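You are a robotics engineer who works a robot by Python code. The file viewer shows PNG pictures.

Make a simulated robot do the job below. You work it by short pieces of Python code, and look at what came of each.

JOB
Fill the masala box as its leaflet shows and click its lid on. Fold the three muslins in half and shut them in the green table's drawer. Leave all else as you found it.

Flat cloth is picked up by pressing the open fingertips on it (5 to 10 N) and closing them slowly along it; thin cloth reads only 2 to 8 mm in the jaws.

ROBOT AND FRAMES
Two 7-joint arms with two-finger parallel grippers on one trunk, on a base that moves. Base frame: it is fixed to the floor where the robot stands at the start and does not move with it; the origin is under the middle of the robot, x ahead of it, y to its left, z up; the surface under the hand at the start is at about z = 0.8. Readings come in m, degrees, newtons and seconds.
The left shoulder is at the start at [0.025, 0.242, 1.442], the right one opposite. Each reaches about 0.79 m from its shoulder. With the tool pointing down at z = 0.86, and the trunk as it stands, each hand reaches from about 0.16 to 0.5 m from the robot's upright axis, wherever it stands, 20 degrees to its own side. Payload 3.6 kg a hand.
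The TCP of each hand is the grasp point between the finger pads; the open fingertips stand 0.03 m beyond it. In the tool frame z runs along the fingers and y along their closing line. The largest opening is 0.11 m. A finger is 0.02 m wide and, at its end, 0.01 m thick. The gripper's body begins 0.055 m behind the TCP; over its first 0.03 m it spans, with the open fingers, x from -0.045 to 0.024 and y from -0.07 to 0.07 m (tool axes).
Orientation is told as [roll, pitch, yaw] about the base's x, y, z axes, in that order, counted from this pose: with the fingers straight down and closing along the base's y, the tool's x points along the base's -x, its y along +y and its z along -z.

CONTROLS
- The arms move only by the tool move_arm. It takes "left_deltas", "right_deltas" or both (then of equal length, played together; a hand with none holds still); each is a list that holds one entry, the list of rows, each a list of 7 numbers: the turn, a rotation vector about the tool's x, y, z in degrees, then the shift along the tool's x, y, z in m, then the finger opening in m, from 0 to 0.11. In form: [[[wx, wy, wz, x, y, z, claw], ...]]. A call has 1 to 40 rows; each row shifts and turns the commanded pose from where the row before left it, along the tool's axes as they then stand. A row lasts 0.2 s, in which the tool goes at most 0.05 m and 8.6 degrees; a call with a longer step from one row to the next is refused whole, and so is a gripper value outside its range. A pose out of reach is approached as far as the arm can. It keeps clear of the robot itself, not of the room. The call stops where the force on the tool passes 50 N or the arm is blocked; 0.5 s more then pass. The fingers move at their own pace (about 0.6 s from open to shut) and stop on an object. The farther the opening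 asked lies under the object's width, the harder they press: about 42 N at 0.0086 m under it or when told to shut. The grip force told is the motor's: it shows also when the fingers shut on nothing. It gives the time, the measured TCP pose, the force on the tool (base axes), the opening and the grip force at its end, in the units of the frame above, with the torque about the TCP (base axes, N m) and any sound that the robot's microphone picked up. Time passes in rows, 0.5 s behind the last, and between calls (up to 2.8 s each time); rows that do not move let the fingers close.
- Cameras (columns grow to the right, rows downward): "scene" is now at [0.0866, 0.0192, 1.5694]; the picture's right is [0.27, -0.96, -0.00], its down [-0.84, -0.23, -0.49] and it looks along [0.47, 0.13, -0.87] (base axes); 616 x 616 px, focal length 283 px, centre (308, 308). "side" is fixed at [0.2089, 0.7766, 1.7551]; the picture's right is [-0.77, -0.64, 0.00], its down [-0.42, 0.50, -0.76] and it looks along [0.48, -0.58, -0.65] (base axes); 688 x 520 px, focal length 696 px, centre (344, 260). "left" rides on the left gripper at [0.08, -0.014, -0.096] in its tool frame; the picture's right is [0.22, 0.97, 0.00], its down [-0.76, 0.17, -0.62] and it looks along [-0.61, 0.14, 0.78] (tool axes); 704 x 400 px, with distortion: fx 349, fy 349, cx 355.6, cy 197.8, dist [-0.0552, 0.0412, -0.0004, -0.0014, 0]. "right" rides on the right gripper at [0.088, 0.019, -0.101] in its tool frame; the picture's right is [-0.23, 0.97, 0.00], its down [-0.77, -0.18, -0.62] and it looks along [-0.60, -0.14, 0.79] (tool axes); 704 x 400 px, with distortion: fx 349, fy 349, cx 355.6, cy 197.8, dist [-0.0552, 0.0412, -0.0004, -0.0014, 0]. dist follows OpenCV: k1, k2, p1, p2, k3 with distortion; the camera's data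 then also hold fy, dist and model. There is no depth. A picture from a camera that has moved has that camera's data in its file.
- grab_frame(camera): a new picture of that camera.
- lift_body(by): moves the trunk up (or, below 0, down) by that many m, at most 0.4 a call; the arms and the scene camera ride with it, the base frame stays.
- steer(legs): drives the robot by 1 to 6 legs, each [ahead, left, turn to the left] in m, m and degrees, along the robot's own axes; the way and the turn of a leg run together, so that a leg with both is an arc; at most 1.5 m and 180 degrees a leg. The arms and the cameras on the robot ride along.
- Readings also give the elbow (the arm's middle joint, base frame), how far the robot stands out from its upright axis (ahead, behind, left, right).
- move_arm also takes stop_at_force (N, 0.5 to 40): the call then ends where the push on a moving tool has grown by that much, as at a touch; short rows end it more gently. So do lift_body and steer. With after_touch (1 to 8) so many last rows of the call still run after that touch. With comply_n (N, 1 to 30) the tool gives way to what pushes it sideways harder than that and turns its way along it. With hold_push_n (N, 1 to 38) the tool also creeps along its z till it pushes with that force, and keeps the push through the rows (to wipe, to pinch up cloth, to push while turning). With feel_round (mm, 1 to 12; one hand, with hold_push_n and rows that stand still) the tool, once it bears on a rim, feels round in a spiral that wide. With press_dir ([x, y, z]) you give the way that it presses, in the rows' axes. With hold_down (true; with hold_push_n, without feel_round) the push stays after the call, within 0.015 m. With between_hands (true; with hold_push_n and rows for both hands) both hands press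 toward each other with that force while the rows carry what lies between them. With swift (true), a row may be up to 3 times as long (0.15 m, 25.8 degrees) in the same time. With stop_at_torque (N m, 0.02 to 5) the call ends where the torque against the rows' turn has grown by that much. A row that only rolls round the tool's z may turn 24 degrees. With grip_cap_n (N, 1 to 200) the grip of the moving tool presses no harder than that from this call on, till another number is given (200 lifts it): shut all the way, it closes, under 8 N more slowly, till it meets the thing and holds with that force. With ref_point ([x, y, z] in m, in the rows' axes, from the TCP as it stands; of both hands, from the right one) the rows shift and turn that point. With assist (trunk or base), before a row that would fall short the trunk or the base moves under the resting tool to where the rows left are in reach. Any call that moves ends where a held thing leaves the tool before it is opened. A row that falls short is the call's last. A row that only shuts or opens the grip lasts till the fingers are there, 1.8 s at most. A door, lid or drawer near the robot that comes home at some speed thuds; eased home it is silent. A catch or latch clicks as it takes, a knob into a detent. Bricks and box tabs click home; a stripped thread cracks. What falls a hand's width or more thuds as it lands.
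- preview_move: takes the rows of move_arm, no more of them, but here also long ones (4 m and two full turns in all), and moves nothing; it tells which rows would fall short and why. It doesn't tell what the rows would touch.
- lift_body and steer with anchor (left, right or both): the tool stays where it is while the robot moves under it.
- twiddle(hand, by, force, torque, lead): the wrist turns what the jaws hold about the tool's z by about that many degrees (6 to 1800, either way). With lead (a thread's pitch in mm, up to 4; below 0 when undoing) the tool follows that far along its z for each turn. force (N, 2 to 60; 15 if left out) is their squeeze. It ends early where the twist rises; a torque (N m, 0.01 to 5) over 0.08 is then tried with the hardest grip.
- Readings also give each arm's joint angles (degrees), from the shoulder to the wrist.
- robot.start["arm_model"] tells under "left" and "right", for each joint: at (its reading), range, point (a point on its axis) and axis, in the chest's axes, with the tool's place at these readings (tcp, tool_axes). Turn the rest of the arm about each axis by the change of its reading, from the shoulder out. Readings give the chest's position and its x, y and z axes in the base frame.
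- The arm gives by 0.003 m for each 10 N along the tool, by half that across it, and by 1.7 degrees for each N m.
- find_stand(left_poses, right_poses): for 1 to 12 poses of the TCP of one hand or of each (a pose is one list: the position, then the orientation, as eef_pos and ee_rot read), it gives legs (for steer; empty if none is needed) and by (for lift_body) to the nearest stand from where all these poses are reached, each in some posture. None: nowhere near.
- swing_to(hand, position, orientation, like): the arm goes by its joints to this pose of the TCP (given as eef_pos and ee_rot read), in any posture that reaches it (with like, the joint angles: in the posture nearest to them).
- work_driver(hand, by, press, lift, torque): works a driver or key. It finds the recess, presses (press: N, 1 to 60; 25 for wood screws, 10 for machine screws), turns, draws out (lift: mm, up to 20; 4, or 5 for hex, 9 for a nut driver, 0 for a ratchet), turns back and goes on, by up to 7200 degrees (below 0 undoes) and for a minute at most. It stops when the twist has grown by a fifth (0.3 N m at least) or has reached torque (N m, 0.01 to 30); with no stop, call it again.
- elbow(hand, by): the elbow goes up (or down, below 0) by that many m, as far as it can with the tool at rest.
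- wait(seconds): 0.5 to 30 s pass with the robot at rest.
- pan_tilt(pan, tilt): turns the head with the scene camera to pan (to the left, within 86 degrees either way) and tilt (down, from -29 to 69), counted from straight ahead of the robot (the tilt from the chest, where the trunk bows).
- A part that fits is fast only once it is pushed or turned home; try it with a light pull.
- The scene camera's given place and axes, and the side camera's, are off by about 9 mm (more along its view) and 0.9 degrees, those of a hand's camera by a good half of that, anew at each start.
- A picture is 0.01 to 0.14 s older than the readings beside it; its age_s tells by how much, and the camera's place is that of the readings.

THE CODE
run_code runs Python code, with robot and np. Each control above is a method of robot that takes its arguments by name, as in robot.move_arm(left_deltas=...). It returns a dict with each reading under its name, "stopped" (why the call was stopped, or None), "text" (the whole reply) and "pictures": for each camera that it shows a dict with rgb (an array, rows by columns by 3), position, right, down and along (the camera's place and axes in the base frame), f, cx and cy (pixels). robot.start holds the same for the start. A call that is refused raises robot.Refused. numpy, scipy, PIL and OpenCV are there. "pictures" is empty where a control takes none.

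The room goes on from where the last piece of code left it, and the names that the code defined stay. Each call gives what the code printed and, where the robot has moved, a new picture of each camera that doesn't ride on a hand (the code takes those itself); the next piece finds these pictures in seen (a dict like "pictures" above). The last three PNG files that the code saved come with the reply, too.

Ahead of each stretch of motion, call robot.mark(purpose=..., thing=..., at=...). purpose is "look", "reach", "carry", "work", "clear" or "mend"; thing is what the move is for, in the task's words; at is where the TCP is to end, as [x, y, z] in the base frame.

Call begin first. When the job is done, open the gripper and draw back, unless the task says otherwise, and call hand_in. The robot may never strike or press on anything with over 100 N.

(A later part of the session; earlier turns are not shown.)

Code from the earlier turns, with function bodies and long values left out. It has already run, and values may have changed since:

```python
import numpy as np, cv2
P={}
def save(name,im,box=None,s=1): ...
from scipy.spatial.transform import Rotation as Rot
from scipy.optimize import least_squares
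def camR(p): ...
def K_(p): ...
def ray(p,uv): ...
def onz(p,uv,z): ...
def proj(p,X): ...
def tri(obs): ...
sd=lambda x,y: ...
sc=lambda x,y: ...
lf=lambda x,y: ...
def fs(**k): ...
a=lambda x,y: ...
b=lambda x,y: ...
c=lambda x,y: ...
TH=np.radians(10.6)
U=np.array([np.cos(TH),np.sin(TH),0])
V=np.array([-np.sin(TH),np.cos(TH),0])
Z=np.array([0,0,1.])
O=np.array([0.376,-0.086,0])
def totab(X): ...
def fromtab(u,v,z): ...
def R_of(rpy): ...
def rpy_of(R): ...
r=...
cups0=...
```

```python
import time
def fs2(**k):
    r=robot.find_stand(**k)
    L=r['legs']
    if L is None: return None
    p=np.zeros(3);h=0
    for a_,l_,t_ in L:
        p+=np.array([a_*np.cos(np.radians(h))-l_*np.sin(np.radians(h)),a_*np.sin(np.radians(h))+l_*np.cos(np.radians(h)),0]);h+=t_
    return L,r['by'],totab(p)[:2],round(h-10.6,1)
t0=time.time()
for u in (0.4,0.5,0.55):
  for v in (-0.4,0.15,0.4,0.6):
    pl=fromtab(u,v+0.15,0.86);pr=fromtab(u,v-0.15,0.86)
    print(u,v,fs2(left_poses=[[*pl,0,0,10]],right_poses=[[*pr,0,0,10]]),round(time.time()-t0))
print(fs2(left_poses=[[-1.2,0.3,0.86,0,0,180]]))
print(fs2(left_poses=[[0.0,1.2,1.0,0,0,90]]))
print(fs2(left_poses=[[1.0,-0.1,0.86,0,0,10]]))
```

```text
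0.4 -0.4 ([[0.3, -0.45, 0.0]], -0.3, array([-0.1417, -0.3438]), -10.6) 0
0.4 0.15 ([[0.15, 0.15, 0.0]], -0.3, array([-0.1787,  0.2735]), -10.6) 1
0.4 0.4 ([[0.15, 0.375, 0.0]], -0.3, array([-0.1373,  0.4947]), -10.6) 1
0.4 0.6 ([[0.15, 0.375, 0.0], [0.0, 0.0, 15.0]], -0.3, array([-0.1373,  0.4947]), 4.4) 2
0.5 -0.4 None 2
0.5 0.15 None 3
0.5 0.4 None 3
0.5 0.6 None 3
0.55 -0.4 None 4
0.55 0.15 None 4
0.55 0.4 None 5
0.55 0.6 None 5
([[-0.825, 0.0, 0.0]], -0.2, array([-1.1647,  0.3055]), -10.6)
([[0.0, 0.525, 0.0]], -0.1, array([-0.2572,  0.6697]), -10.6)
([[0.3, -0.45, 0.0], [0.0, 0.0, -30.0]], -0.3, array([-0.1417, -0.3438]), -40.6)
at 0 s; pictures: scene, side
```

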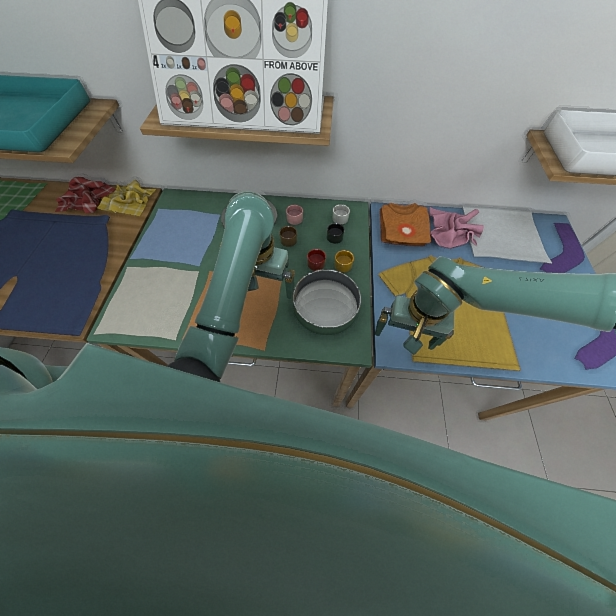

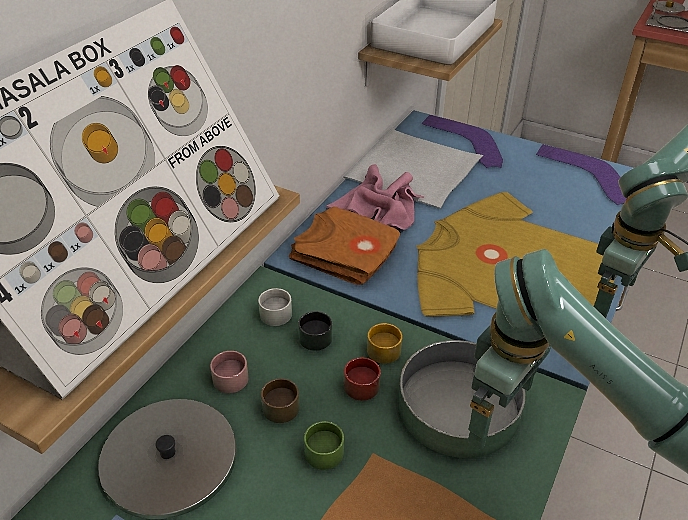

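```python
S=dict(robot.start)
def upd(r,show=True,keys=None):
    global S
    S.update({k:v for k,v in r.items() if k not in('pictures',)})
    if show: print(r['text'])
    return r
robot.mark(purpose='reach',thing='yellow cup for the masala box',at=[0.705,0.066,0.86])
r=upd(robot.lift_body(by=-0.3,anchor='both'))
```

```text
time: 1.0
left_eef_pos: [0.4086, 0.2108, 1.0454]
left_ee_rot: [0.0, -0.1, 0.2]
left_contact_force: [-0.3, -0.1, 0.2]
left_ft_torque: [0.0, -0.04, 0.0]
left_finger_gap: 0.11
left_grasp_force: 0.1
left_joint angles: [16.2, -7.4, 1.1, 100.2, 57.1, -154.0, 62.8]
left_elbow: [0.1348, 0.2018, 1.139]
left hand out of reach, approached as far as the arm can: row 1
right_eef_pos: [0.393, -0.1285, 1.0084]
right_ee_rot: [0.1, -0.3, 0.0]
right_contact_force: [-0.1, 0.2, -0.1]
right_ft_torque: [-0.03, -0.02, 0.0]
right_finger_gap: 0.11
right_grasp_force: 0.0
right_joint angles: [74.9, 27.9, -112.5, 95.3, -129.6, 73.3, -125.3]
right_elbow: [0.3001, -0.3639, 1.34]
trunk travel left (down, up): [-0.544, 0.219]
robot x, y, heading: [0.0002, -0.0009, -0.1]
stands out: [0.47, 0.27, 0.3, 0.44]
chest position: [0.0061, 0.0002, 1.4304]
chest axes: [[0.9999, 0.0, -0.0163], [0.0, 1.0, -0.0001], [0.0163, 0.0001, 0.9999]]
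head pan, tilt: [15.5, 60.6]
at 1 s; pictures: scene, side
```

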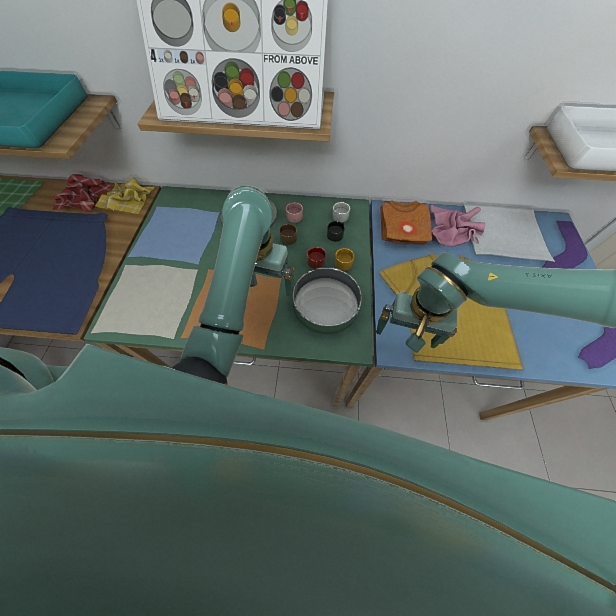

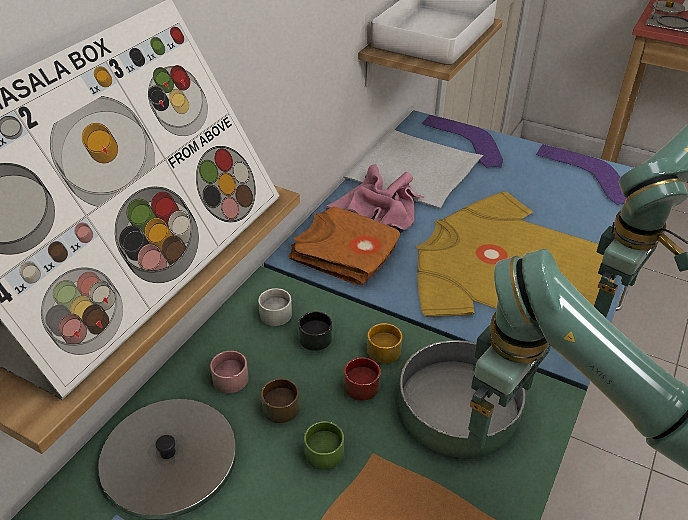

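```python
AM=robot.start['arm_model']
def rodr(a,t):
    K=np.array([[0,-a[2],a[1]],[a[2],0,-a[0]],[-a[1],a[0],0]]);return np.eye(3)+np.sin(t)*K+(1-np.cos(t))*K@K
MD={}
for h in ('left','right'):
    m=AM[h];ax=np.array(m['axis']);ax/=np.linalg.norm(ax,axis=1)[:,None]
    T=np.array(m['tool_axes']).T;u_,_,v_=np.linalg.svd(T)
    MD[h]=dict(at=np.array(m['at']),ax=ax,pt=np.array(m['point']),tcp=np.array(m['tcp']),R=u_@v_,rng=np.array(m['range']))
def fk(h,q):
    m=MD[h];R=np.eye(3);t=np.zeros(3);pts=[];axs=[]
    for i in range(7):
        pts.append(R@m['pt'][i]+t);axs.append(R@m['ax'][i])
        Ri=rodr(m['ax'][i],np.radians(q[i]-m['at'][i]));ti=m['pt'][i]-Ri@m['pt'][i]
        t=R@ti+t;R=R@Ri
    return R@m['tcp']+t,R@m['R'],np.array(pts),np.array(axs)
def chest(): return np.array(S['chest position']),np.array(S['chest axes']).T
def fkw(h,q,C=None):
    c,Rc=C or chest();p,R,pts,axs=fk(h,q);return Rc@p+c,Rc@R,pts@Rc.T+c,axs@Rc.T
for h in MD:
    p,R,pts,_=fkw(h,S[h+'_joint angles']);print(h,p,rpy_of(R),pts[3],S[h+'_eef_pos'],S[h+'_elbow'])
def ik(h,p,R,q0,C=None,ez=None,w=0.0):
    C=C or chest();m=MD[h];q0=np.clip(np.array(q0,float),m['rng'][:,0]+3.1,m['rng'][:,1]-3.1)
    def f(q):
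        pp,RR,pts,_=fkw(h,q,C)
        e=[*(pp-p)*1000,*Rot.from_matrix(RR@R.T).as_rotvec()*300,*(q-q0)*0.002]
        if ez is not None: e.append((pts[3][2]-ez)*10)
        return np.array(e)
    s=least_squares(f,q0,bounds=(m['rng'][:,0]+3,m['rng'][:,1]-3),max_nfev=60)
    pp,RR,pts,_=fkw(h,s.x,C)
    return s.x,np.linalg.norm(s.fun[:6]),pts
q=np.array(S['left_joint angles']);p=np.array(S['left_eef_pos']);R=R_of(S['left_ee_rot'])
for ez in np.arange(1.15,1.5,0.05):
    q,e,pts=ik('left',p,R,q,ez=ez);print(round(ez,2),q.round(0),round(e,1),pts[3])
```

```text
left [0.4085 0.2103 1.0462] [-0.0912 -0.1702  0.1707] [0.1352 0.2023 1.1394] [0.4086, 0.2108, 1.0454] [0.1348, 0.2018, 1.139]
right [ 0.3924 -0.128   1.0085] [ 0.1376 -0.2817 -0.0346] [ 0.2997 -0.3637  1.3401] [0.393, -0.1285, 1.0084] [0.3001, -0.3639, 1.34]
1.15 [  17.  -15.    8.  100.   43. -149.   50.] 0.0 [0.1363 0.1654 1.1473]
1.2 [  18.  -20.   13.  100.   33. -145.   41.] 0.0 [0.1387 0.1415 1.1559]
1.25 [  18.  -20.   13.  100.   33. -145.   41.] 0.0 [0.1387 0.1415 1.1559]
1.3 [  18.  -20.   13.  100.   33. -145.   41.] 0.0 [0.1387 0.1415 1.1559]
1.35 [  18.  -20.   13.  100.   33. -145.   41.] 0.0 [0.1387 0.1415 1.1559]
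1.4 [  18.  -20.   13.  100.   33. -145.   41.] 0.0 [0.1387 0.1415 1.1559]
1.45 [  18.  -20.   13.  100.   33. -145.   41.] 0.0 [0.1387 0.1415 1.1559]
1.5 [  18.  -20.   13.  100.   33. -145.   41.] 0.0 [0.1387 0.1415 1.1559]
at 1 s; pictures: none, as the robot has not moved
```

```python
def swivel(h,pts):
    s,e,w=pts[1],pts[3],pts[5];n=(w-s)/np.linalg.norm(w-s)
    d=-Z+n*n[2];d/=np.linalg.norm(d);o=np.cross(n,d)*(1 if h=='left' else -1)
    v=e-s;return np.degrees(np.arctan2(v@o,v@d))
def iks(h,p,R,q0,sw,C=None,ws=1.0):
    C=C or chest();m=MD[h];q0=np.clip(np.array(q0,float),m['rng'][:,0]+3.1,m['rng'][:,1]-3.1)
    def f(q):
        pp,RR,pts,_=fkw(h,q,C)
        return np.array([*(pp-p)*1000,*Rot.from_matrix(RR@R.T).as_rotvec()*300,(swivel(h,pts)-sw)*0.1*ws])
    s=least_squares(f,q0,bounds=(m['rng'][:,0]+3,m['rng'][:,1]-3),max_nfev=80)
    pp,RR,pts,_=fkw(h,s.x,C)
    return s.x,np.linalg.norm(s.fun[:6]),pts
q=np.array(S['left_joint angles'])
print(swivel('left',fkw('left',q)[2]),swivel('right',fkw('right',S['right_joint angles'])[2]))
for sw in range(0,130,15):
    q,e,pts=iks('left',p,R,q,sw);print(sw,q.round(0),round(e,1),pts[3])
    if sw==90:q90=q
def Cstand(u,v,hrel,z=1.142,xo=0.04,pitch=8):
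    Rc=Rot.from_euler('ZY',[hrel+10.6,pitch],degrees=True).as_matrix()
    hh=np.radians(hrel+10.6)
    return fromtab(u,v,z)+xo*np.array([np.cos(hh),np.sin(hh),0]),Rc
tg={**{k:[*v,0.86] for k,v in cups0.items()},'lid':[.82,.472,.85],'boxC':[.522,.081,.86],'boxN':[.46,.07,.86],'boxL':[.51,.145,.86],'boxLup':[.49,.135,.93]}
for st in [(-0.16,0.35,-65),(-0.17,0.32,-55),(-0.16,0.35,-55)]:
    C=Cstand(*st);print(st,'shoulder',totab(C[0]+C[1]@MD['left']['pt'][1]))
    for yaw in (-20,):
      for k,v in tg.items():
        q,e,pts=iks('left',np.array(v),R_of([0,0,yaw]),q90,90,C)
        print('  ',k,yaw,q.round(0),round(e,1),totab(pts[3]).round(2),round(np.linalg.norm(pts[5]-pts[1]),3))
```

```text
-8.320232571452502 101.36210574399882
0 [  16.   -1.   -4.  100.   66. -155.   71.] 0.0 [0.1368 0.2329 1.1375]
15 [  18.   10.  -15.  100.   77. -151.   80.] 0.0 [0.1444 0.2869 1.1439]
30 [  22.   20.  -26.  100.   83. -141.   85.] 0.0 [0.158  0.3368 1.1626]
45 [  29.   29.  -39.  100.   87. -129.   86.] 0.0 [0.1766 0.379  1.1925]
60 [  38.   37.  -54.  100.   89. -116.   87.] 0.0 [0.199  0.4108 1.2313]
75 [  51.   42.  -73.  100.   92. -102.   87.] 0.0 [0.2236 0.4299 1.2766]
90 [ 66.  43. -93. 100.  94. -88.  86.] 0.0 [0.2488 0.435  1.3252]
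105 [  81.   41. -113.  100.   96.  -74.   85.] 0.0 [0.2728 0.4259 1.3738]
120 [  93.   35. -130.  100.   99.  -60.   83.] 0.0 [0.294  0.4031 1.4191]
(-0.16, 0.35, -65) shoulder [0.0841 0.3985 1.1395]
   yellow -20 [  79.   64.  -82.  103.  111. -100.  104.] 0.0 [0.39 0.37 1.09] 0.419
   black -20 [ 75.  69. -75.  84. 113. -99.  79.] 0.0 [0.39 0.4  1.09] 0.485
   green -20 [ 116.  117. -124.  137.  103. -102.   89.] 0.0 [0.3  0.62 1.09] 0.275
   red -20 [  48.   79.  -53.  120.  108. -100.  103.] 0.0 [0.39 0.47 1.09] 0.353
   white -20 [ 83.  55. -81.  45. 116. -98.  54.] 0.0 [0.38 0.32 1.09] 0.576
   brown -20 [ 133.  104. -134.  111.  109. -100.   76.] 0.0 [0.35 0.56 1.09] 0.387
   pink -20 [  8.  82.  -7.  81. 113. -99.  56.] 0.0 [0.38 0.5  1.09] 0.496
   lid -20 [ 118.  118. -116.   88.  111.  -98.   38.] 0.0 [0.3  0.62 1.09] 0.471
   boxC -20 [  83.   57.  -93.  134.  104. -102.  144.] 0.0 [0.39 0.33 1.09] 0.29
   boxN -20 [  86.   45.  -99.  137.  104. -102.  159.] 0.0 [0.37 0.27 1.09] 0.277
   boxL -20 [ 84.  65. -98. 141. 101. -99. 142.] 19.3 [0.39 0.37 1.1 ] 0.256
   boxLup -20 [  99.   59.  -97.  141.  122. -105.  149.] 35.2 [0.39 0.34 1.14] 0.256
(-0.17, 0.32, -55) shoulder [0.062  0.4101 1.1395]
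   yellow -20 [ 84.  53. -88.  97. 111. -99.  99.] 0.0 [0.37 0.37 1.09] 0.442
   black -20 [ 83.  56. -84.  76. 114. -99.  74.] 0.0 [0.37 0.39 1.09] 0.51
   green -20 [ 132.  105. -138.  132.  105. -101.   87.] 0.0 [0.29 0.62 1.09] 0.298
   red -20 [  74.   70.  -79.  114.  109. -100.   99.] 0.0 [0.37 0.47 1.09] 0.377
   white -20 [ 88.  33. -86.  20. 118. -98.  40.] 0.0 [0.34 0.27 1.09] 0.601
   brown -20 [  19.   82.  -21.  105.  110. -100.   73.] 0.0 [0.34 0.56 1.09] 0.411
   pink -20 [ 69.  73. -67.  72. 114. -99.  52.] 0.0 [0.36 0.49 1.09] 0.52
   lid -20 [ 136.  105. -135.   82.  112.  -98.   36.] 0.0 [0.29 0.61 1.09] 0.491
   boxC -20 [  86.   49.  -95.  130.  106. -101.  138.] 0.0 [0.37 0.35 1.09] 0.308
   boxN -20 [  87.   38.  -99.  134.  104. -102.  153.] 0.0 [0.35 0.3  1.09] 0.291
   boxL -20 [  82.   59.  -95.  141.  102. -102.  139.] 3.1 [0.37 0.41 1.09] 0.256
   boxLup -20 [  97.   53.  -94.  141.  122. -107.  146.] 19.4 [0.37 0.37 1.13] 0.256
(-0.16, 0.35, -55) shoulder [0.072  0.4401 1.1395]
   yellow -20 [ 86.  47. -89.  92. 112. -99. 100.] 0.0 [0.37 0.37 1.09] 0.458
   black -20 [ 85.  51. -85.  72. 114. -99.  76.] 0.0 [0.38 0.4  1.09] 0.519
   green -20 [ 134.   96. -144.  132.  104.  -95.   92.] 0.0 [0.33 0.62 1.11] 0.298
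   red -20 [  79.   64.  -84.  111.  109. -100.  102.] 0.0 [0.38 0.47 1.09] 0.388
   white -20 [  83.   22.   -8.   11.   46. -105.   37.] 4.9 [0.33 0.27 1.09] 0.603
   brown -20 [  45.   80.  -47.  105.  110. -100.   78.] 0.0 [0.36 0.56 1.09] 0.412
   pink -20 [ 73.  70. -72.  72. 114. -99.  56.] 0.0 [0.38 0.5  1.09] 0.519
   lid -20 [ 140.  103. -140.   86.  111.  -98.   42.] 0.0 [0.31 0.64 1.09] 0.478
   boxC -20 [  87.   43.  -96.  124.  107. -101.  139.] 0.0 [0.37 0.35 1.09] 0.332
   boxN -20 [  88.   33.  -99.  128.  106. -101.  152.] 0.0 [0.35 0.3  1.09] 0.318
   boxL -20 [  84.   53.  -96.  137.  103. -102.  142.] 0.0 [0.38 0.4  1.09] 0.274
   boxLup -20 [  95.   49.  -92.  141.  120. -108.  151.] 0.0 [0.38 0.38 1.13] 0.258
at 1 s; pictures: none, as the robot has not moved
```

```python
pt=np.array([0.41,0.21,1.0]);rp=[0,0,-10]
q,e,pts=iks('left',pt,R_of(rp),q90,80);print(q,e)
r=upd(robot.swing_to(hand='left',position=pt.tolist(),orientation=rp,like=q.tolist()))
if r['stopped'] is None and r['left_elbow'][1]>0.35:
    r=upd(robot.lift_body(by=-0.33,anchor='both'))
```

```text
[ 52.0472  39.9728 -80.2061  93.2935  86.3244 -91.031   71.4781] 2.1162312659800432e-13
time: 3.5
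left_eef_pos: [0.4102, 0.2109, 0.9989]
left_ee_rot: [-0.1, 0.1, -9.9]
left_contact_force: [-0.3, 0.0, -0.4]
left_ft_torque: [-0.01, -0.03, -0.01]
left_finger_gap: 0.11
left_grasp_force: 0.1
left_joint angles: [51.9, 40.1, -80.0, 93.3, 86.3, -91.0, 71.3]
left_elbow: [0.229, 0.4212, 1.2721]
right_eef_pos: [0.393, -0.1285, 1.0081]
right_ee_rot: [0.1, -0.3, 0.0]
right_contact_force: [-0.3, 0.0, 0.0]
right_ft_torque: [0.01, -0.04, 0.0]
right_finger_gap: 0.11
right_grasp_force: 0.0
right_joint angles: [74.9, 27.9, -112.5, 95.2, -129.6, 73.3, -125.4]
right_elbow: [0.3001, -0.3639, 1.34]
trunk travel left (down, up): [-0.544, 0.219]
robot x, y, heading: [0.0002, -0.0009, -0.1]
stands out: [0.46, 0.27, 0.49, 0.44]
chest position: [0.0062, 0.0001, 1.4304]
chest axes: [[0.9999, 0.0, -0.0164], [0.0, 1.0, -0.0001], [0.0164, 0.0001, 0.9999]]
head pan, tilt: [15.5, 60.6]
time: 9.1
left_eef_pos: [0.411, 0.2103, 1.0001]
left_ee_rot: [0.0, 0.0, -10.1]
left_contact_force: [-0.6, 0.4, -0.3]
left_ft_torque: [-0.07, -0.08, 0.0]
left_finger_gap: 0.11
left_grasp_force: 0.1
left_joint angles: [110.1, 53.2, -77.5, 126.8, 149.1, -127.2, 110.5]
left_elbow: [0.312, 0.4752, 1.125]
right_eef_pos: [0.3935, -0.1283, 1.0085]
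right_ee_rot: [0.1, -0.2, 0.0]
right_contact_force: [-0.1, 0.1, 0.0]
right_ft_torque: [-0.02, 0.0, 0.0]
right_finger_gap: 0.11
right_grasp_force: 0.1
right_joint angles: [124.2, 38.9, -90.8, 125.9, -105.7, 109.9, -128.5]
right_elbow: [0.349, -0.4151, 1.187]
trunk travel left (down, up): [-0.214, 0.549]
robot x, y, heading: [0.0003, -0.0009, -0.1]
stands out: [0.47, 0.27, 0.54, 0.48]
chest position: [0.0856, 0.0001, 1.1001]
chest axes: [[0.9716, 0.0, -0.2365], [0.0, 1.0, 0.0], [0.2365, 0.0, 0.9716]]
head pan, tilt: [15.5, 60.6]
at 9 s; pictures: scene, side
```

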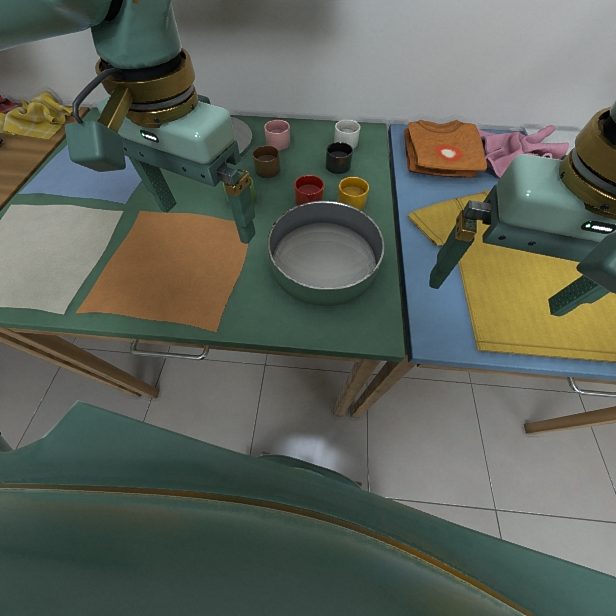

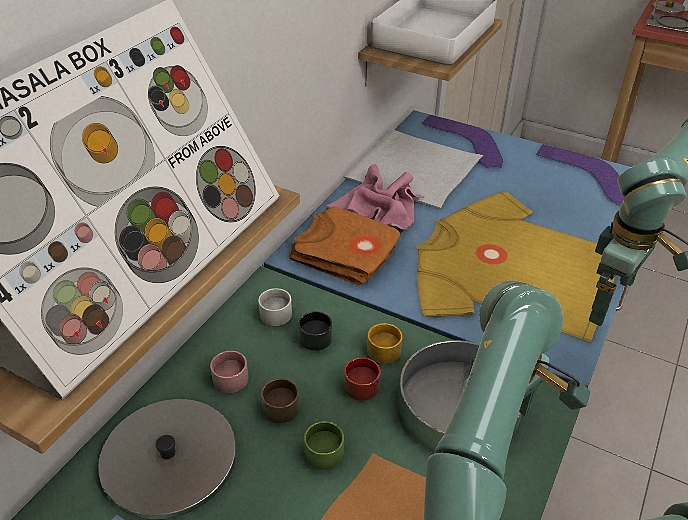

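```python
LOG=[]
def snap(*cams):
    out={}
    for c in cams:
        r=robot.grab_frame(camera=c);p=dict(r['pictures'][c]);p['cam']=c
        p['S']={k:v for k,v in S.items() if k not in('text','arm_model')};p['id']=len(LOG)
        LOG.append(p);out[c]=p
    return out
for c in P: P[c]['cam']=c;P[c]['id']=len(LOG);P[c]['S']={k:v for k,v in robot.start.items() if k not in('text','arm_model','pictures')};LOG.append(P[c])
P1=snap('scene','left','right','side')
print({k:v for k,v in P1['scene'].items() if k not in('rgb','S')})
save('a.png',P1['scene']['rgb'],(220,100,420,320),6)
save('b.png',P1['scene']['rgb'],(0,190,440,500),3)
save('c.png',P1['left']['rgb'],None,2)
for z in (0.1,0.2,0.3,0.5):print(onz(P1['scene'],(295,456),z))
```

```text
{'position': array([0.1899, 0.0193, 1.2224]), 'right': array([ 0.2665, -0.9638, -0.0001]), 'down': array([-0.8399, -0.2322, -0.4905]), 'along': array([ 0.4727,  0.1308, -0.8714]), 'f': 282.6, 'cx': 308.0, 'cy': 308.0, 'age_s': 0.037, 'cam': 'scene', 'id': 4}
[0.2104 0.0726 0.1   ]
[0.2086 0.0678 0.2   ]
[0.2067 0.0631 0.3   ]
[0.2031 0.0536 0.5   ]
at 9 s; pictures: a.png, b.png, c.png
```

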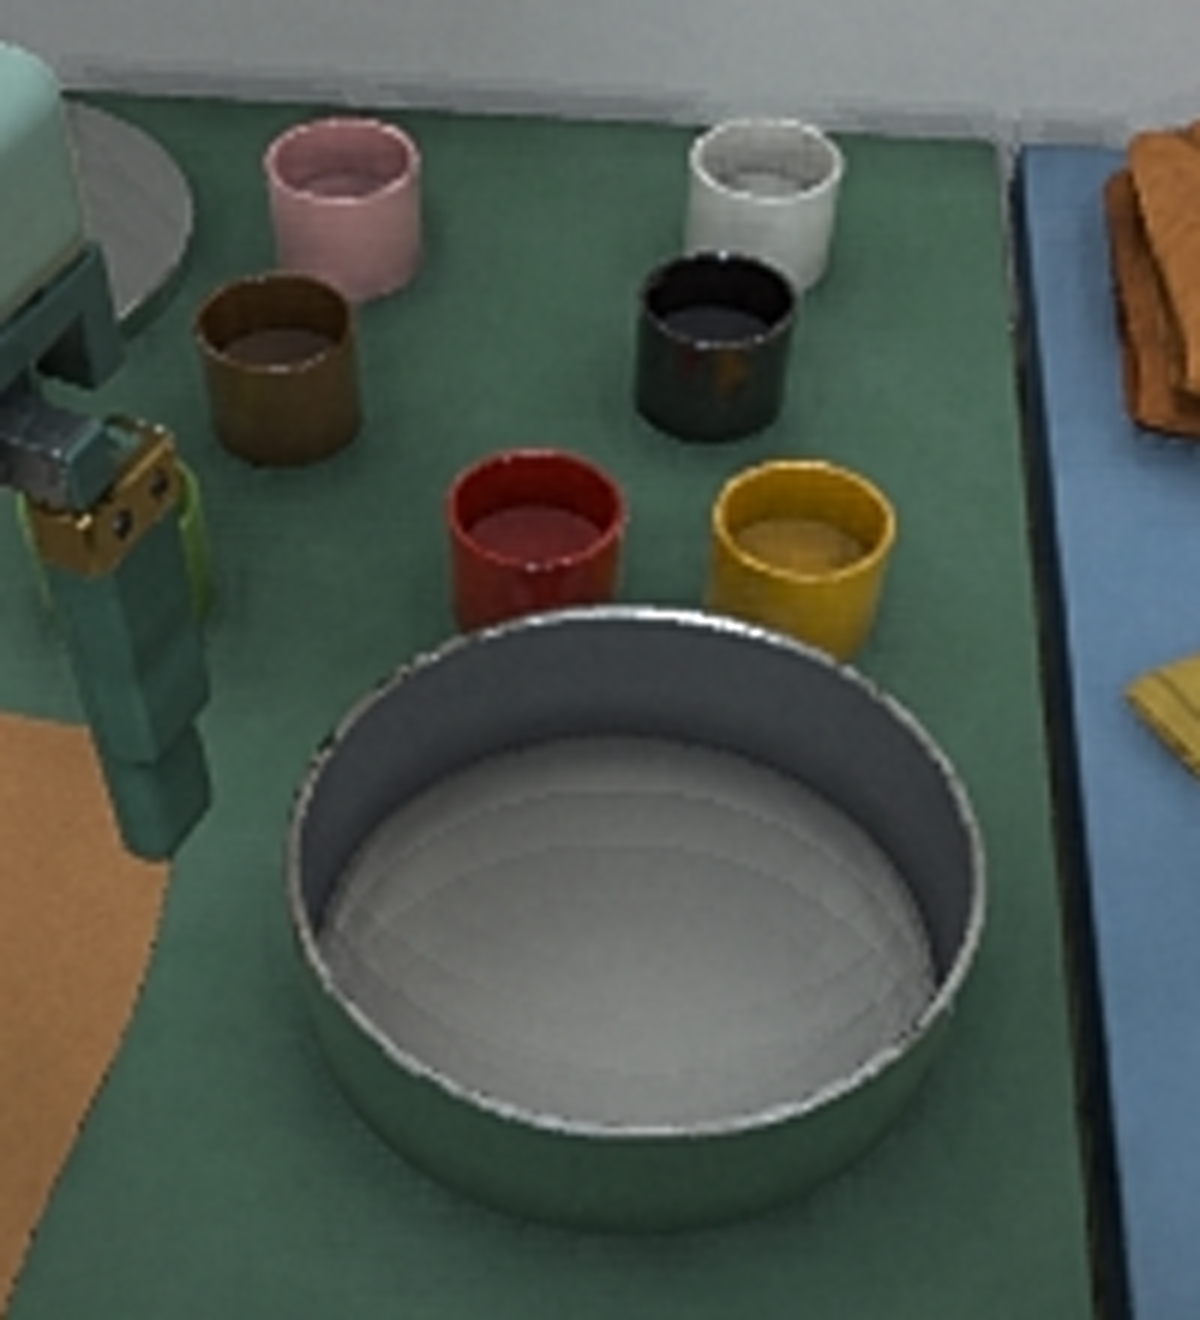

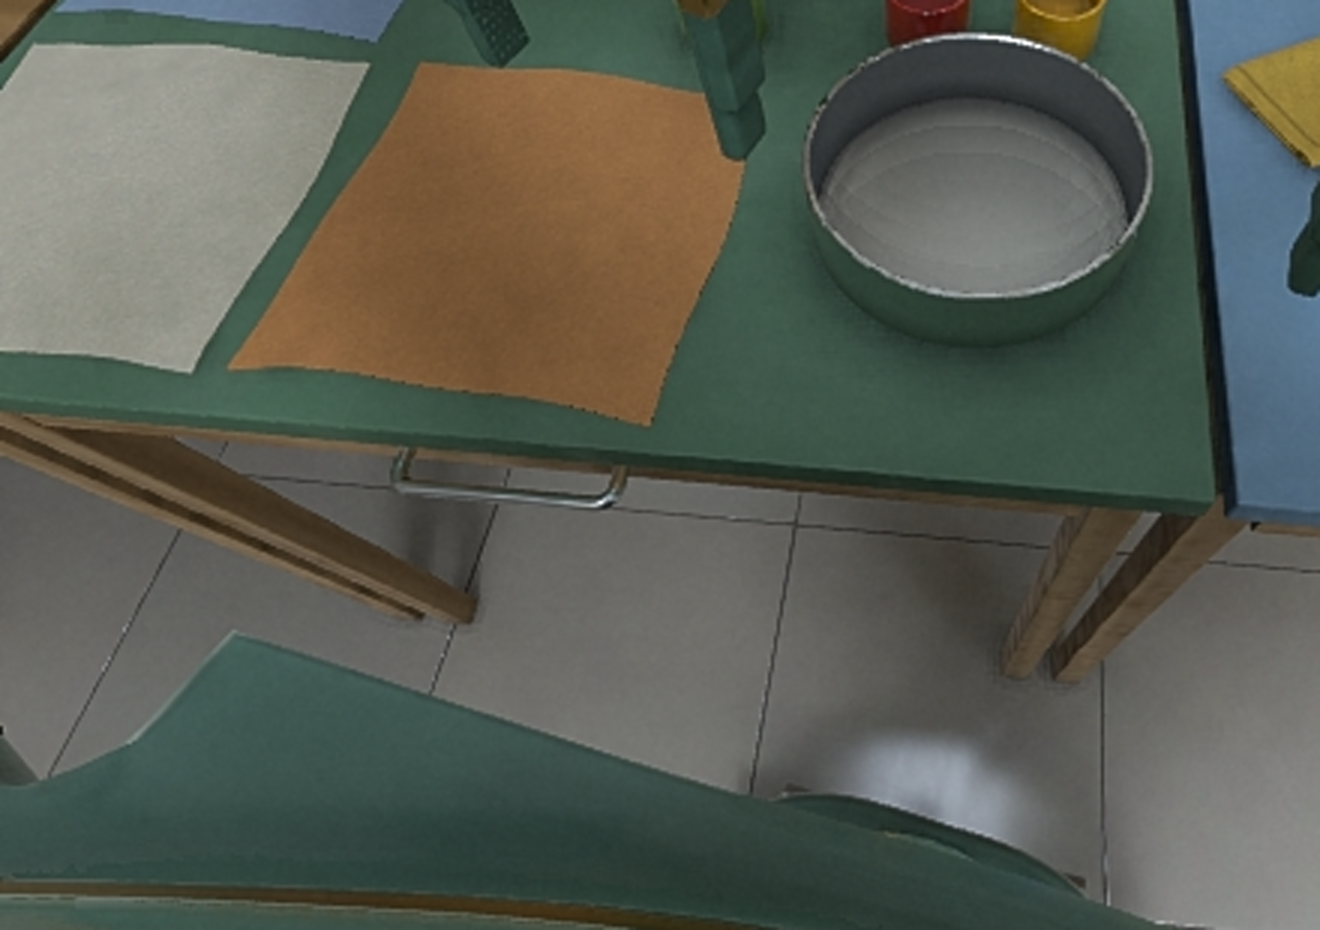

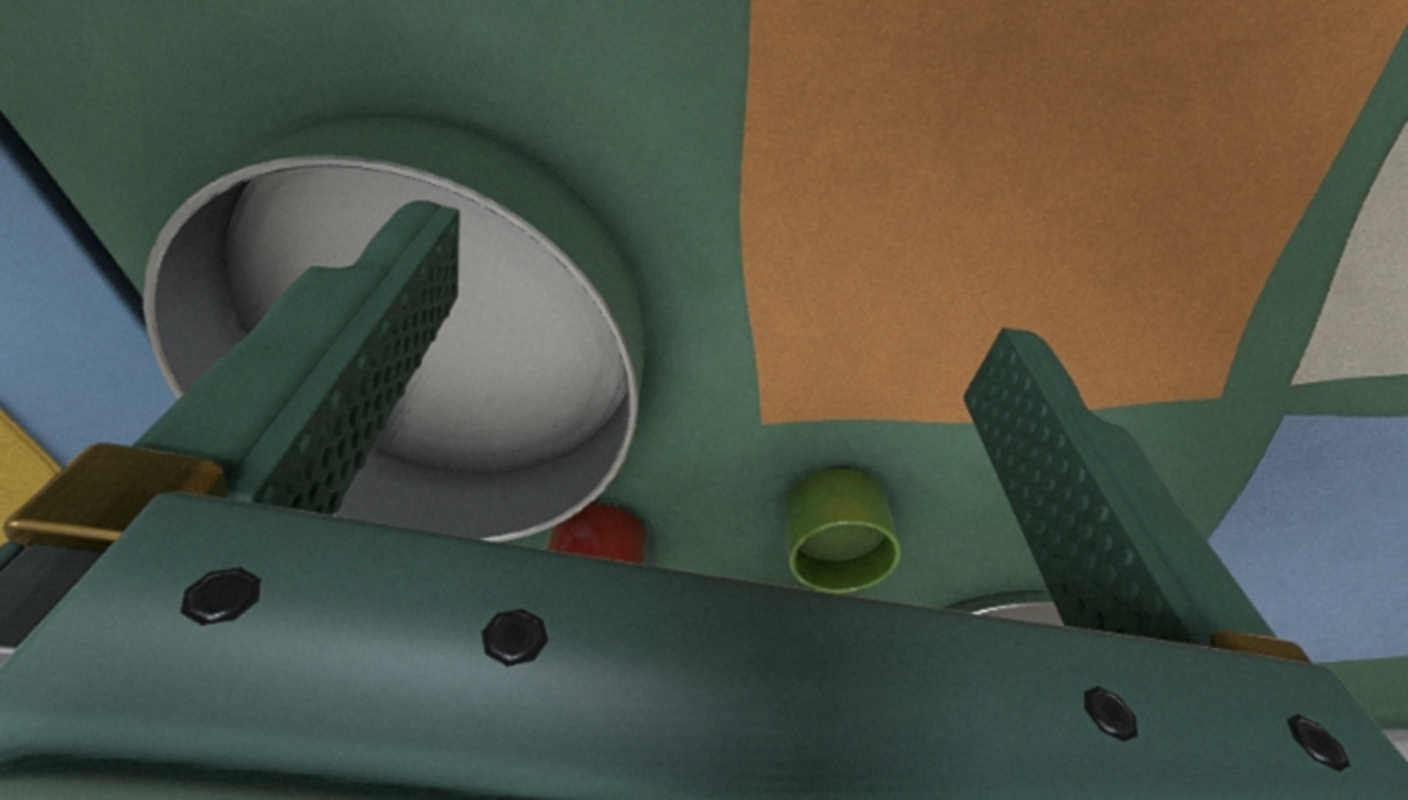

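```python
CAL={c:np.zeros(6) for c in('scene','side','left','right')}
def cor(p,cal=None):
    d=(cal or CAL)[p['cam']];R=camR(p);q={k:v for k,v in p.items()}
    R2=R@Rot.from_rotvec(d[3:]).as_matrix()
    q['position']=np.array(p['position'])+R@d[:3];q['right'],q['down'],q['along']=R2.T
    return q
A=lambda x,y:(220+x/6,100+y/6);B=lambda x,y:(x/3,190+y/3);Cc=lambda x,y:(x/2,y/2)
s0,sd0,l0,r0=P['scene'],P['side'],P['left'],P['right'];s1,l1=P1['scene'],P1['left']
PO={'white':[(sd0,sd(585,117)),(s0,sc(1085,162)),(s1,A(766,158))],
'black':[(sd0,sd(706,190)),(s0,sc(1062,238)),(s1,A(718,299))],
'yellow':[(sd0,sd(914,227)),(s0,sc(1098,348)),(l0,lf(284,391)),(s1,A(804,519))],
'red':[(sd0,sd(847,332)),(s0,sc(987,345)),(l0,lf(393,393)),(s1,A(537,508))],
'pink':[(sd0,sd(447,311)),(s0,sc(898,162)),(s1,A(342,157))],
'brown':[(sd0,sd(600,399)),(s0,sc(874,250)),(l0,lf(517,462)),(s1,A(275,321))],
'green':[(sd0,sd(733,533)),(l0,lf(568,391)),(l1,Cc(845,558))],
'o_fr':[(sd0,sd(880,580)),(l0,lf(527,293)),(l1,Cc(763,423))],
'o_fl':[(s0,sc(557,405)),(l0,lf(820,314)),(l1,Cc(1222,396)),(s1,B(419,63))],
'o_nr':[(s0,sc(780,722)),(s1,B(649,426))],
'w_fr':[(s0,sc(515,405)),(l0,lf(860,312)),(l1,Cc(1292,385)),(s1,B(371,63))],
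'w_nr':[(s0,sc(425,680)),(s1,B(192,373))],
'w_fl':[(s0,sc(228,388)),(s1,B(35,44))],
'b_nr':[(s0,sc(519,383)),(l0,lf(855,333)),(l1,Cc(1284,415)),(s1,B(376,41))],
'b_fr':[(s0,sc(600,180)),(sd0,sd(112,765))],
't_nr':[(s0,sc(1207,776)),(r0,lf(590,36)),(s1,B(1214,499))],
't_fr':[(s0,sc(1197,130)),(sd0,b(372,696)),(s1,A(997,143))],
'shR':[(s0,a(1198,357)),(sd0,b(598,265))],'shL':[(s0,a(60,292)),(sd0,c(228,690))] if callable(c) else [(s0,a(60,292)),(sd0,(228/6,330+690/6))],
}
cupn=['yellow','black','green','red','white','brown','pink']
def bundle(PO,extra=None):
    names=list(PO);X0=np.array([tri([(cor(p),uv) for p,uv in PO[n]])[0] for n in names]);cams=list(CAL)
    sig={'scene':(.006,.6),'side':(.006,.6),'left':(.0035,.35),'right':(.0035,.35)}
    def f(x):
        cal={c:x[6*i:6*i+6] for i,c in enumerate(cams)};zt,zc=x[24:26];X=x[26:].reshape(-1,3);e=[];cache={}
        for c in cams: e+=list(cal[c][:3]/sig[c][0])+list(cal[c][3:]/np.radians(sig[c][1]))
        for n,Xi in zip(names,X):
            for p,uv in PO[n]:
                if p['id'] not in cache: cache[p['id']]=cor(p,cal)
                e+=list((proj(cache[p['id']],Xi)-uv)/0.5)
            if n in cupn: e.append((Xi[2]-zc)/0.0003)
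            elif n[1]=='_': e.append((Xi[2]-zt-(0.001 if n[0]!='t' else 0))/0.001)
        return np.array(e)
    s=least_squares(f,np.r_[np.concatenate([CAL[c] for c in cams]),0.8,0.84,X0.ravel()],loss='soft_l1',f_scale=2,x_scale=0.01)
    x=s.x
    for i,c in enumerate(cams): CAL[c]=x[6*i:6*i+6];print(c,CAL[c][:3]*1000,np.degrees(CAL[c][3:]))
    print('table z, rim z',x[24:26])
    out=dict(zip(names,x[26:].reshape(-1,3)))
    for n in names: print(n,out[n],totab(out[n]),[tuple(np.round(proj(cor(p),out[n])-uv,1).tolist()) for p,uv in PO[n]])
    return out
W=bundle(PO)
```

```text
scene [  1.18     7.678  -13.2102] [-0.1298  0.0331 -0.6443]
side [3.1379 1.005  2.5486] [ 0.3615  0.7139 -0.3504]
left [ -1.8358 -12.1218  -8.2571] [ 0.4126 -0.6289 -0.2341]
right [-2.2556 -4.4121 -1.7191] [ 0.2341 -0.0962 -0.0728]
table z, rim z [0.8011 0.8453]
white [0.901  0.1187 0.8453] [0.5537 0.1046 0.8453] [(-0.0, 0.4), (0.3, -0.3), (0.1, 0.0)]
black [0.8017 0.1168 0.8453] [0.4558 0.121  0.8453] [(0.0, 0.0), (0.3, -0.1), (-0.2, 0.0)]
yellow [0.6874 0.0597 0.8453] [0.3329 0.0859 0.8453] [(0.1, -0.1), (0.2, 0.4), (0.3, 0.1), (0.1, -0.0)]
red [0.6673 0.1497 0.8453] [0.3297 0.1781 0.8453] [(-0.1, 0.3), (0.1, -0.2), (-0.2, -0.2), (-0.1, -0.2)]
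pink [0.851  0.2839 0.8453] [0.5349 0.2762 0.8453] [(-0.1, 0.0), (0.2, -0.0), (0.0, 0.3)]
brown [0.741  0.2725 0.8451] [0.4247 0.2852 0.8451] [(0.5, -0.3), (-0.1, -0.0), (0.3, 0.5), (-0.0, 0.1)]
green [0.6298 0.292  0.8453] [0.319  0.3248 0.8453] [(-0.2, -0.5), (-0.1, -0.6), (0.3, 0.0)]
o_fr [0.57   0.2422 0.8023] [0.2511 0.2869 0.8023] [(-0.1, 0.1), (-0.8, -0.4), (0.6, 0.3)]
o_fl [0.5363 0.4898 0.802 ] [0.2635 0.5365 0.802 ] [(-0.0, 0.1), (-1.1, 0.2), (0.5, -0.1), (-0.2, 0.1)]
o_nr [0.3225 0.2111 0.8022] [0.0021 0.3019 0.8022] [(-0.2, -0.1), (0.1, 0.1)]
w_fr [0.5267 0.5231 0.802 ] [0.2602 0.571  0.802 ] [(0.2, 0.1), (-0.6, 0.4), (0.3, -0.3), (-0.5, 0.1)]
w_nr [0.2806 0.4738 0.8023] [0.0092 0.5678 0.8023] [(-0.3, -0.1), (0.2, 0.1)]
w_fl [0.4759 0.7653 0.8019] [0.2548 0.8184 0.8019] [(0.4, -0.2), (-0.2, 0.1)]
b_nr [0.548  0.5317 0.802 ] [0.2827 0.5755 0.802 ] [(-0.2, 0.2), (-1.2, -0.4), (0.8, 0.3), (0.1, 0.0)]
b_fr [0.793  0.5665 0.8023] [0.5299 0.5647 0.8023] [(0.3, -0.1), (-0.0, 0.1)]
t_nr [ 0.3679 -0.0937  0.801 ] [-0.0094 -0.006   0.801 ] [(-0.1, 0.3), (-0.0, -0.1), (0.1, -0.3)]
t_fr [1.0253 0.0313 0.8011] [ 0.6598 -0.0041  0.8011] [(-0.7, -0.2), (0.0, -0.2), (0.2, 0.3)]
shR [0.7892 0.1595 1.1587] [0.4513 0.1653 1.1587] [(0.0, -0.0), (0.0, 0.0)]
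shL [0.6962 0.6484 1.1581] [0.4498 0.663  1.1581] [(0.1, -0.1), (0.0, 0.1)]
at 9 s; pictures: none, as the robot has not moved
```

```python
def toolpose(p,h=None):
    h=h or p['cam'];return np.array(p['S'][h+'_eef_pos']),R_of(p['S'][h+'_ee_rot'])
tips=np.array([[.01,-.055,.03],[-.01,-.055,.03],[.01,.055,.03],[-.01,.055,.03]])
for p in (l0,l1,r0):
    t,R=toolpose(p);print(p['cam'],'cam in tool',R.T@(p['position']-t),'\n',proj(p,t+tips@R.T).ravel(),'\n',proj(cor(p),t+tips@R.T).ravel())
im=l1['rgb'];r1=P1['right']
def crop(im,box,s): return cv2.resize(im[box[1]:box[3],box[0]:box[2]],None,fx=s,fy=s,interpolation=cv2.INTER_CUBIC)
def gam(im,g=0.6): return (255*(im/255.)**g).astype(np.uint8)
save('a.png',gam(np.hstack([crop(im,(150,90,250,190),7),crop(im,(470,150,570,250),7)])))
save('b.png',gam(np.hstack([crop(r1['rgb'],(170,160,270,260),7),crop(r1['rgb'],(470,100,570,200),7)])))
```

```text
left cam in tool [ 0.08   -0.0132 -0.096 ] 
 [209.2768 115.1769 210.5573 157.7793 470.6741 167.2276 452.7702 201.9747] 
 [226.4623 151.2646 226.5444 188.9121 472.9348 198.1882 455.7821 229.3513]
left cam in tool [ 0.0721 -0.0184 -0.0978] 
 [223.9797  97.0458 223.6928 141.9041 487.7943 153.6554 468.2234 189.8737] 
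 [240.5338 134.9215 239.1733 174.5179 489.3005 185.7308 470.606  218.2087]
right cam in tool [ 0.0871  0.0196 -0.1001] 
 [234.7592 180.524  252.3625 212.8312 480.0478 131.0924 480.6939 170.2013] 
 [241.5207 191.5106 258.4749 222.8561 484.5968 143.9418 484.9064 181.7753]
at 9 s; pictures: a.png, b.png
```

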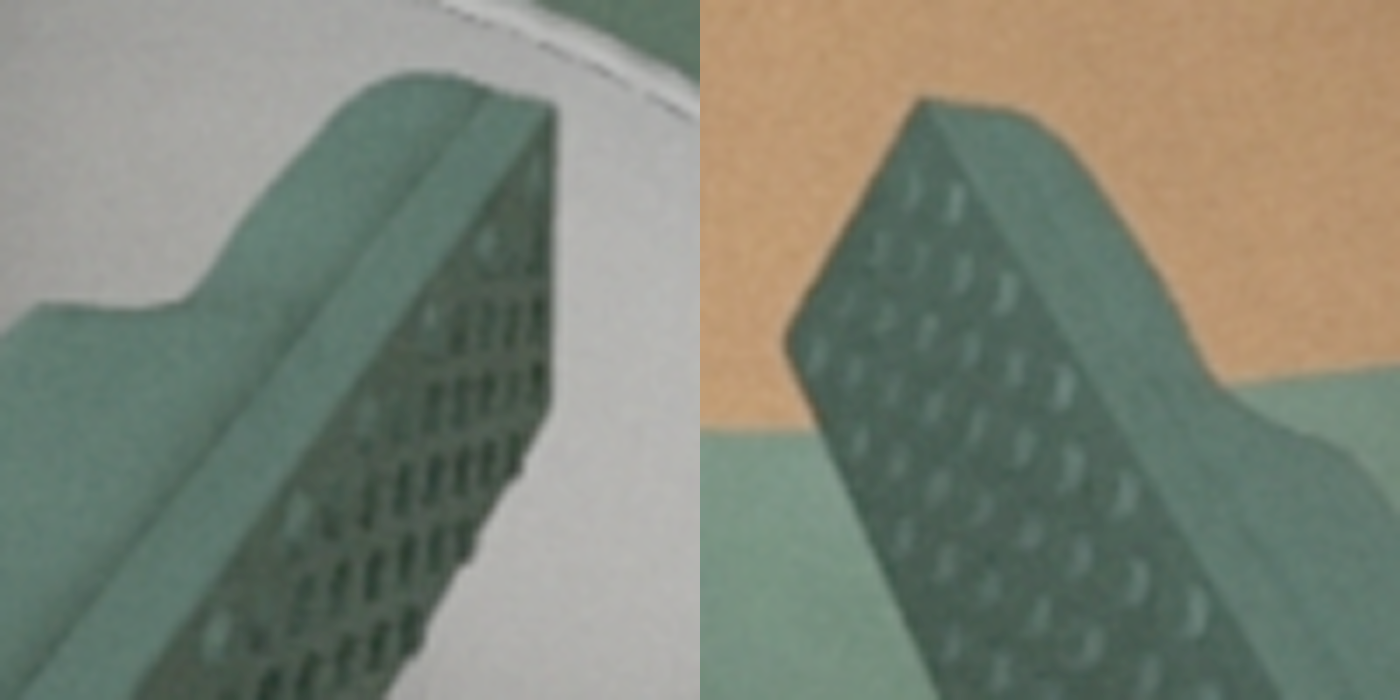

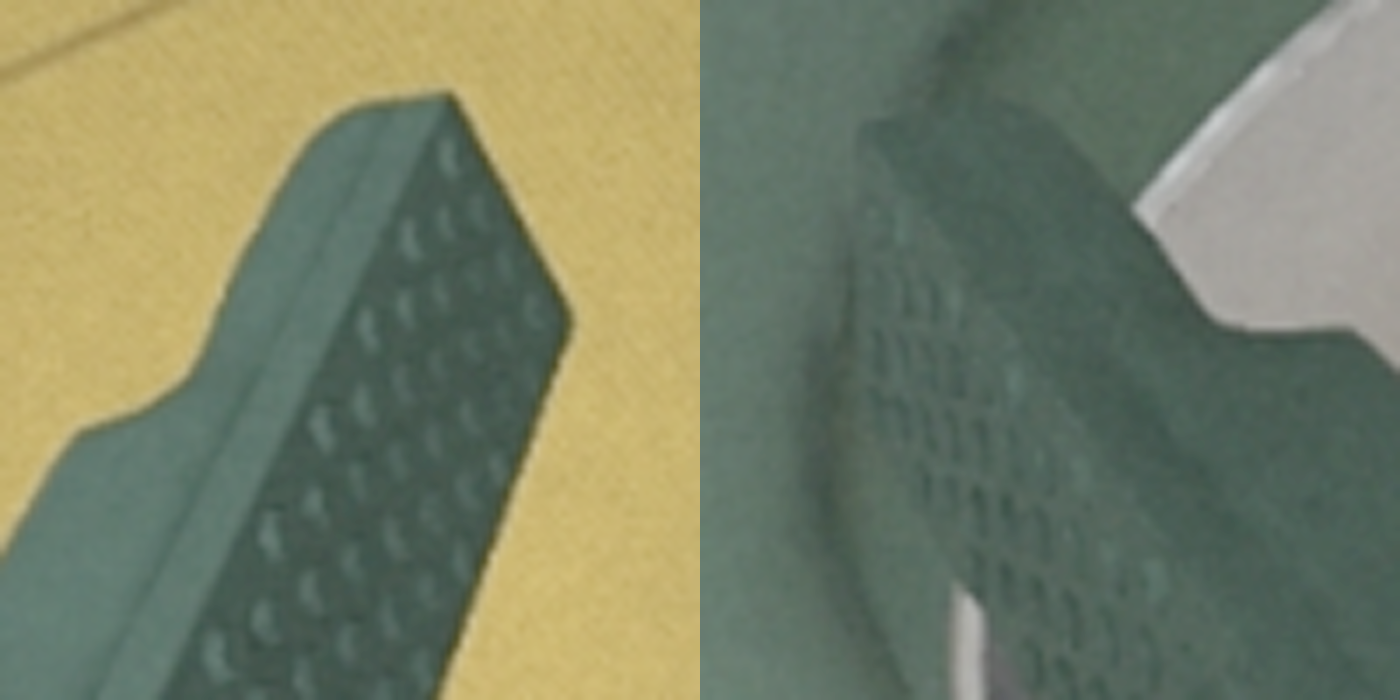

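```python
def camintool(p):
    t,R=toolpose(p);return R.T@(p['position']-t),R.T@camR(p)
ref={'left':camintool(l0),'right':camintool(r0)}
def rep(p):
    t,R=camintool(p);print(p['cam'],p['id'],t,np.degrees(Rot.from_matrix(R@ref[p['cam']][1].T).as_rotvec()),p['f'],p['cx'],p['cy'],p['age_s'])
for p in (l0,l1,r0,r1):rep(p)
r=robot.grab_frame(camera='left');print(r['text'],r.keys())
Q=snap('left','right');rep(Q['left']);rep(Q['right'])
save('a.png',np.vstack([l0['rgb'],l1['rgb'],Q['left']['rgb']]))
save('b.png',np.vstack([r0['rgb'],r1['rgb'],Q['right']['rgb']]))
```

```text
left 2 [ 0.08   -0.0132 -0.096 ] [0. 0. 0.] 349.0 355.6 197.8 0.035
left 5 [ 0.0721 -0.0184 -0.0978] [ 0.1332  0.1026 -0.3452] 349.0 355.6 197.8 0.043
right 3 [ 0.0871  0.0196 -0.1001] [0. 0. 0.] 349.0 355.6 197.8 0.029
right 6 [ 0.0853  0.0179 -0.1005] [-0.0038 -0.0775  0.0485] 349.0 355.6 197.8 0.037
taken dict_keys(['stopped', 'text', 'taken', 'pictures'])
left 8 [ 0.0721 -0.0184 -0.0978] [ 0.1332  0.1026 -0.3452] 349.0 355.6 197.8 0.043
right 9 [ 0.0853  0.0179 -0.1005] [-0.0038 -0.0775  0.0485] 349.0 355.6 197.8 0.037
at 9 s; pictures: a.png, b.png
```

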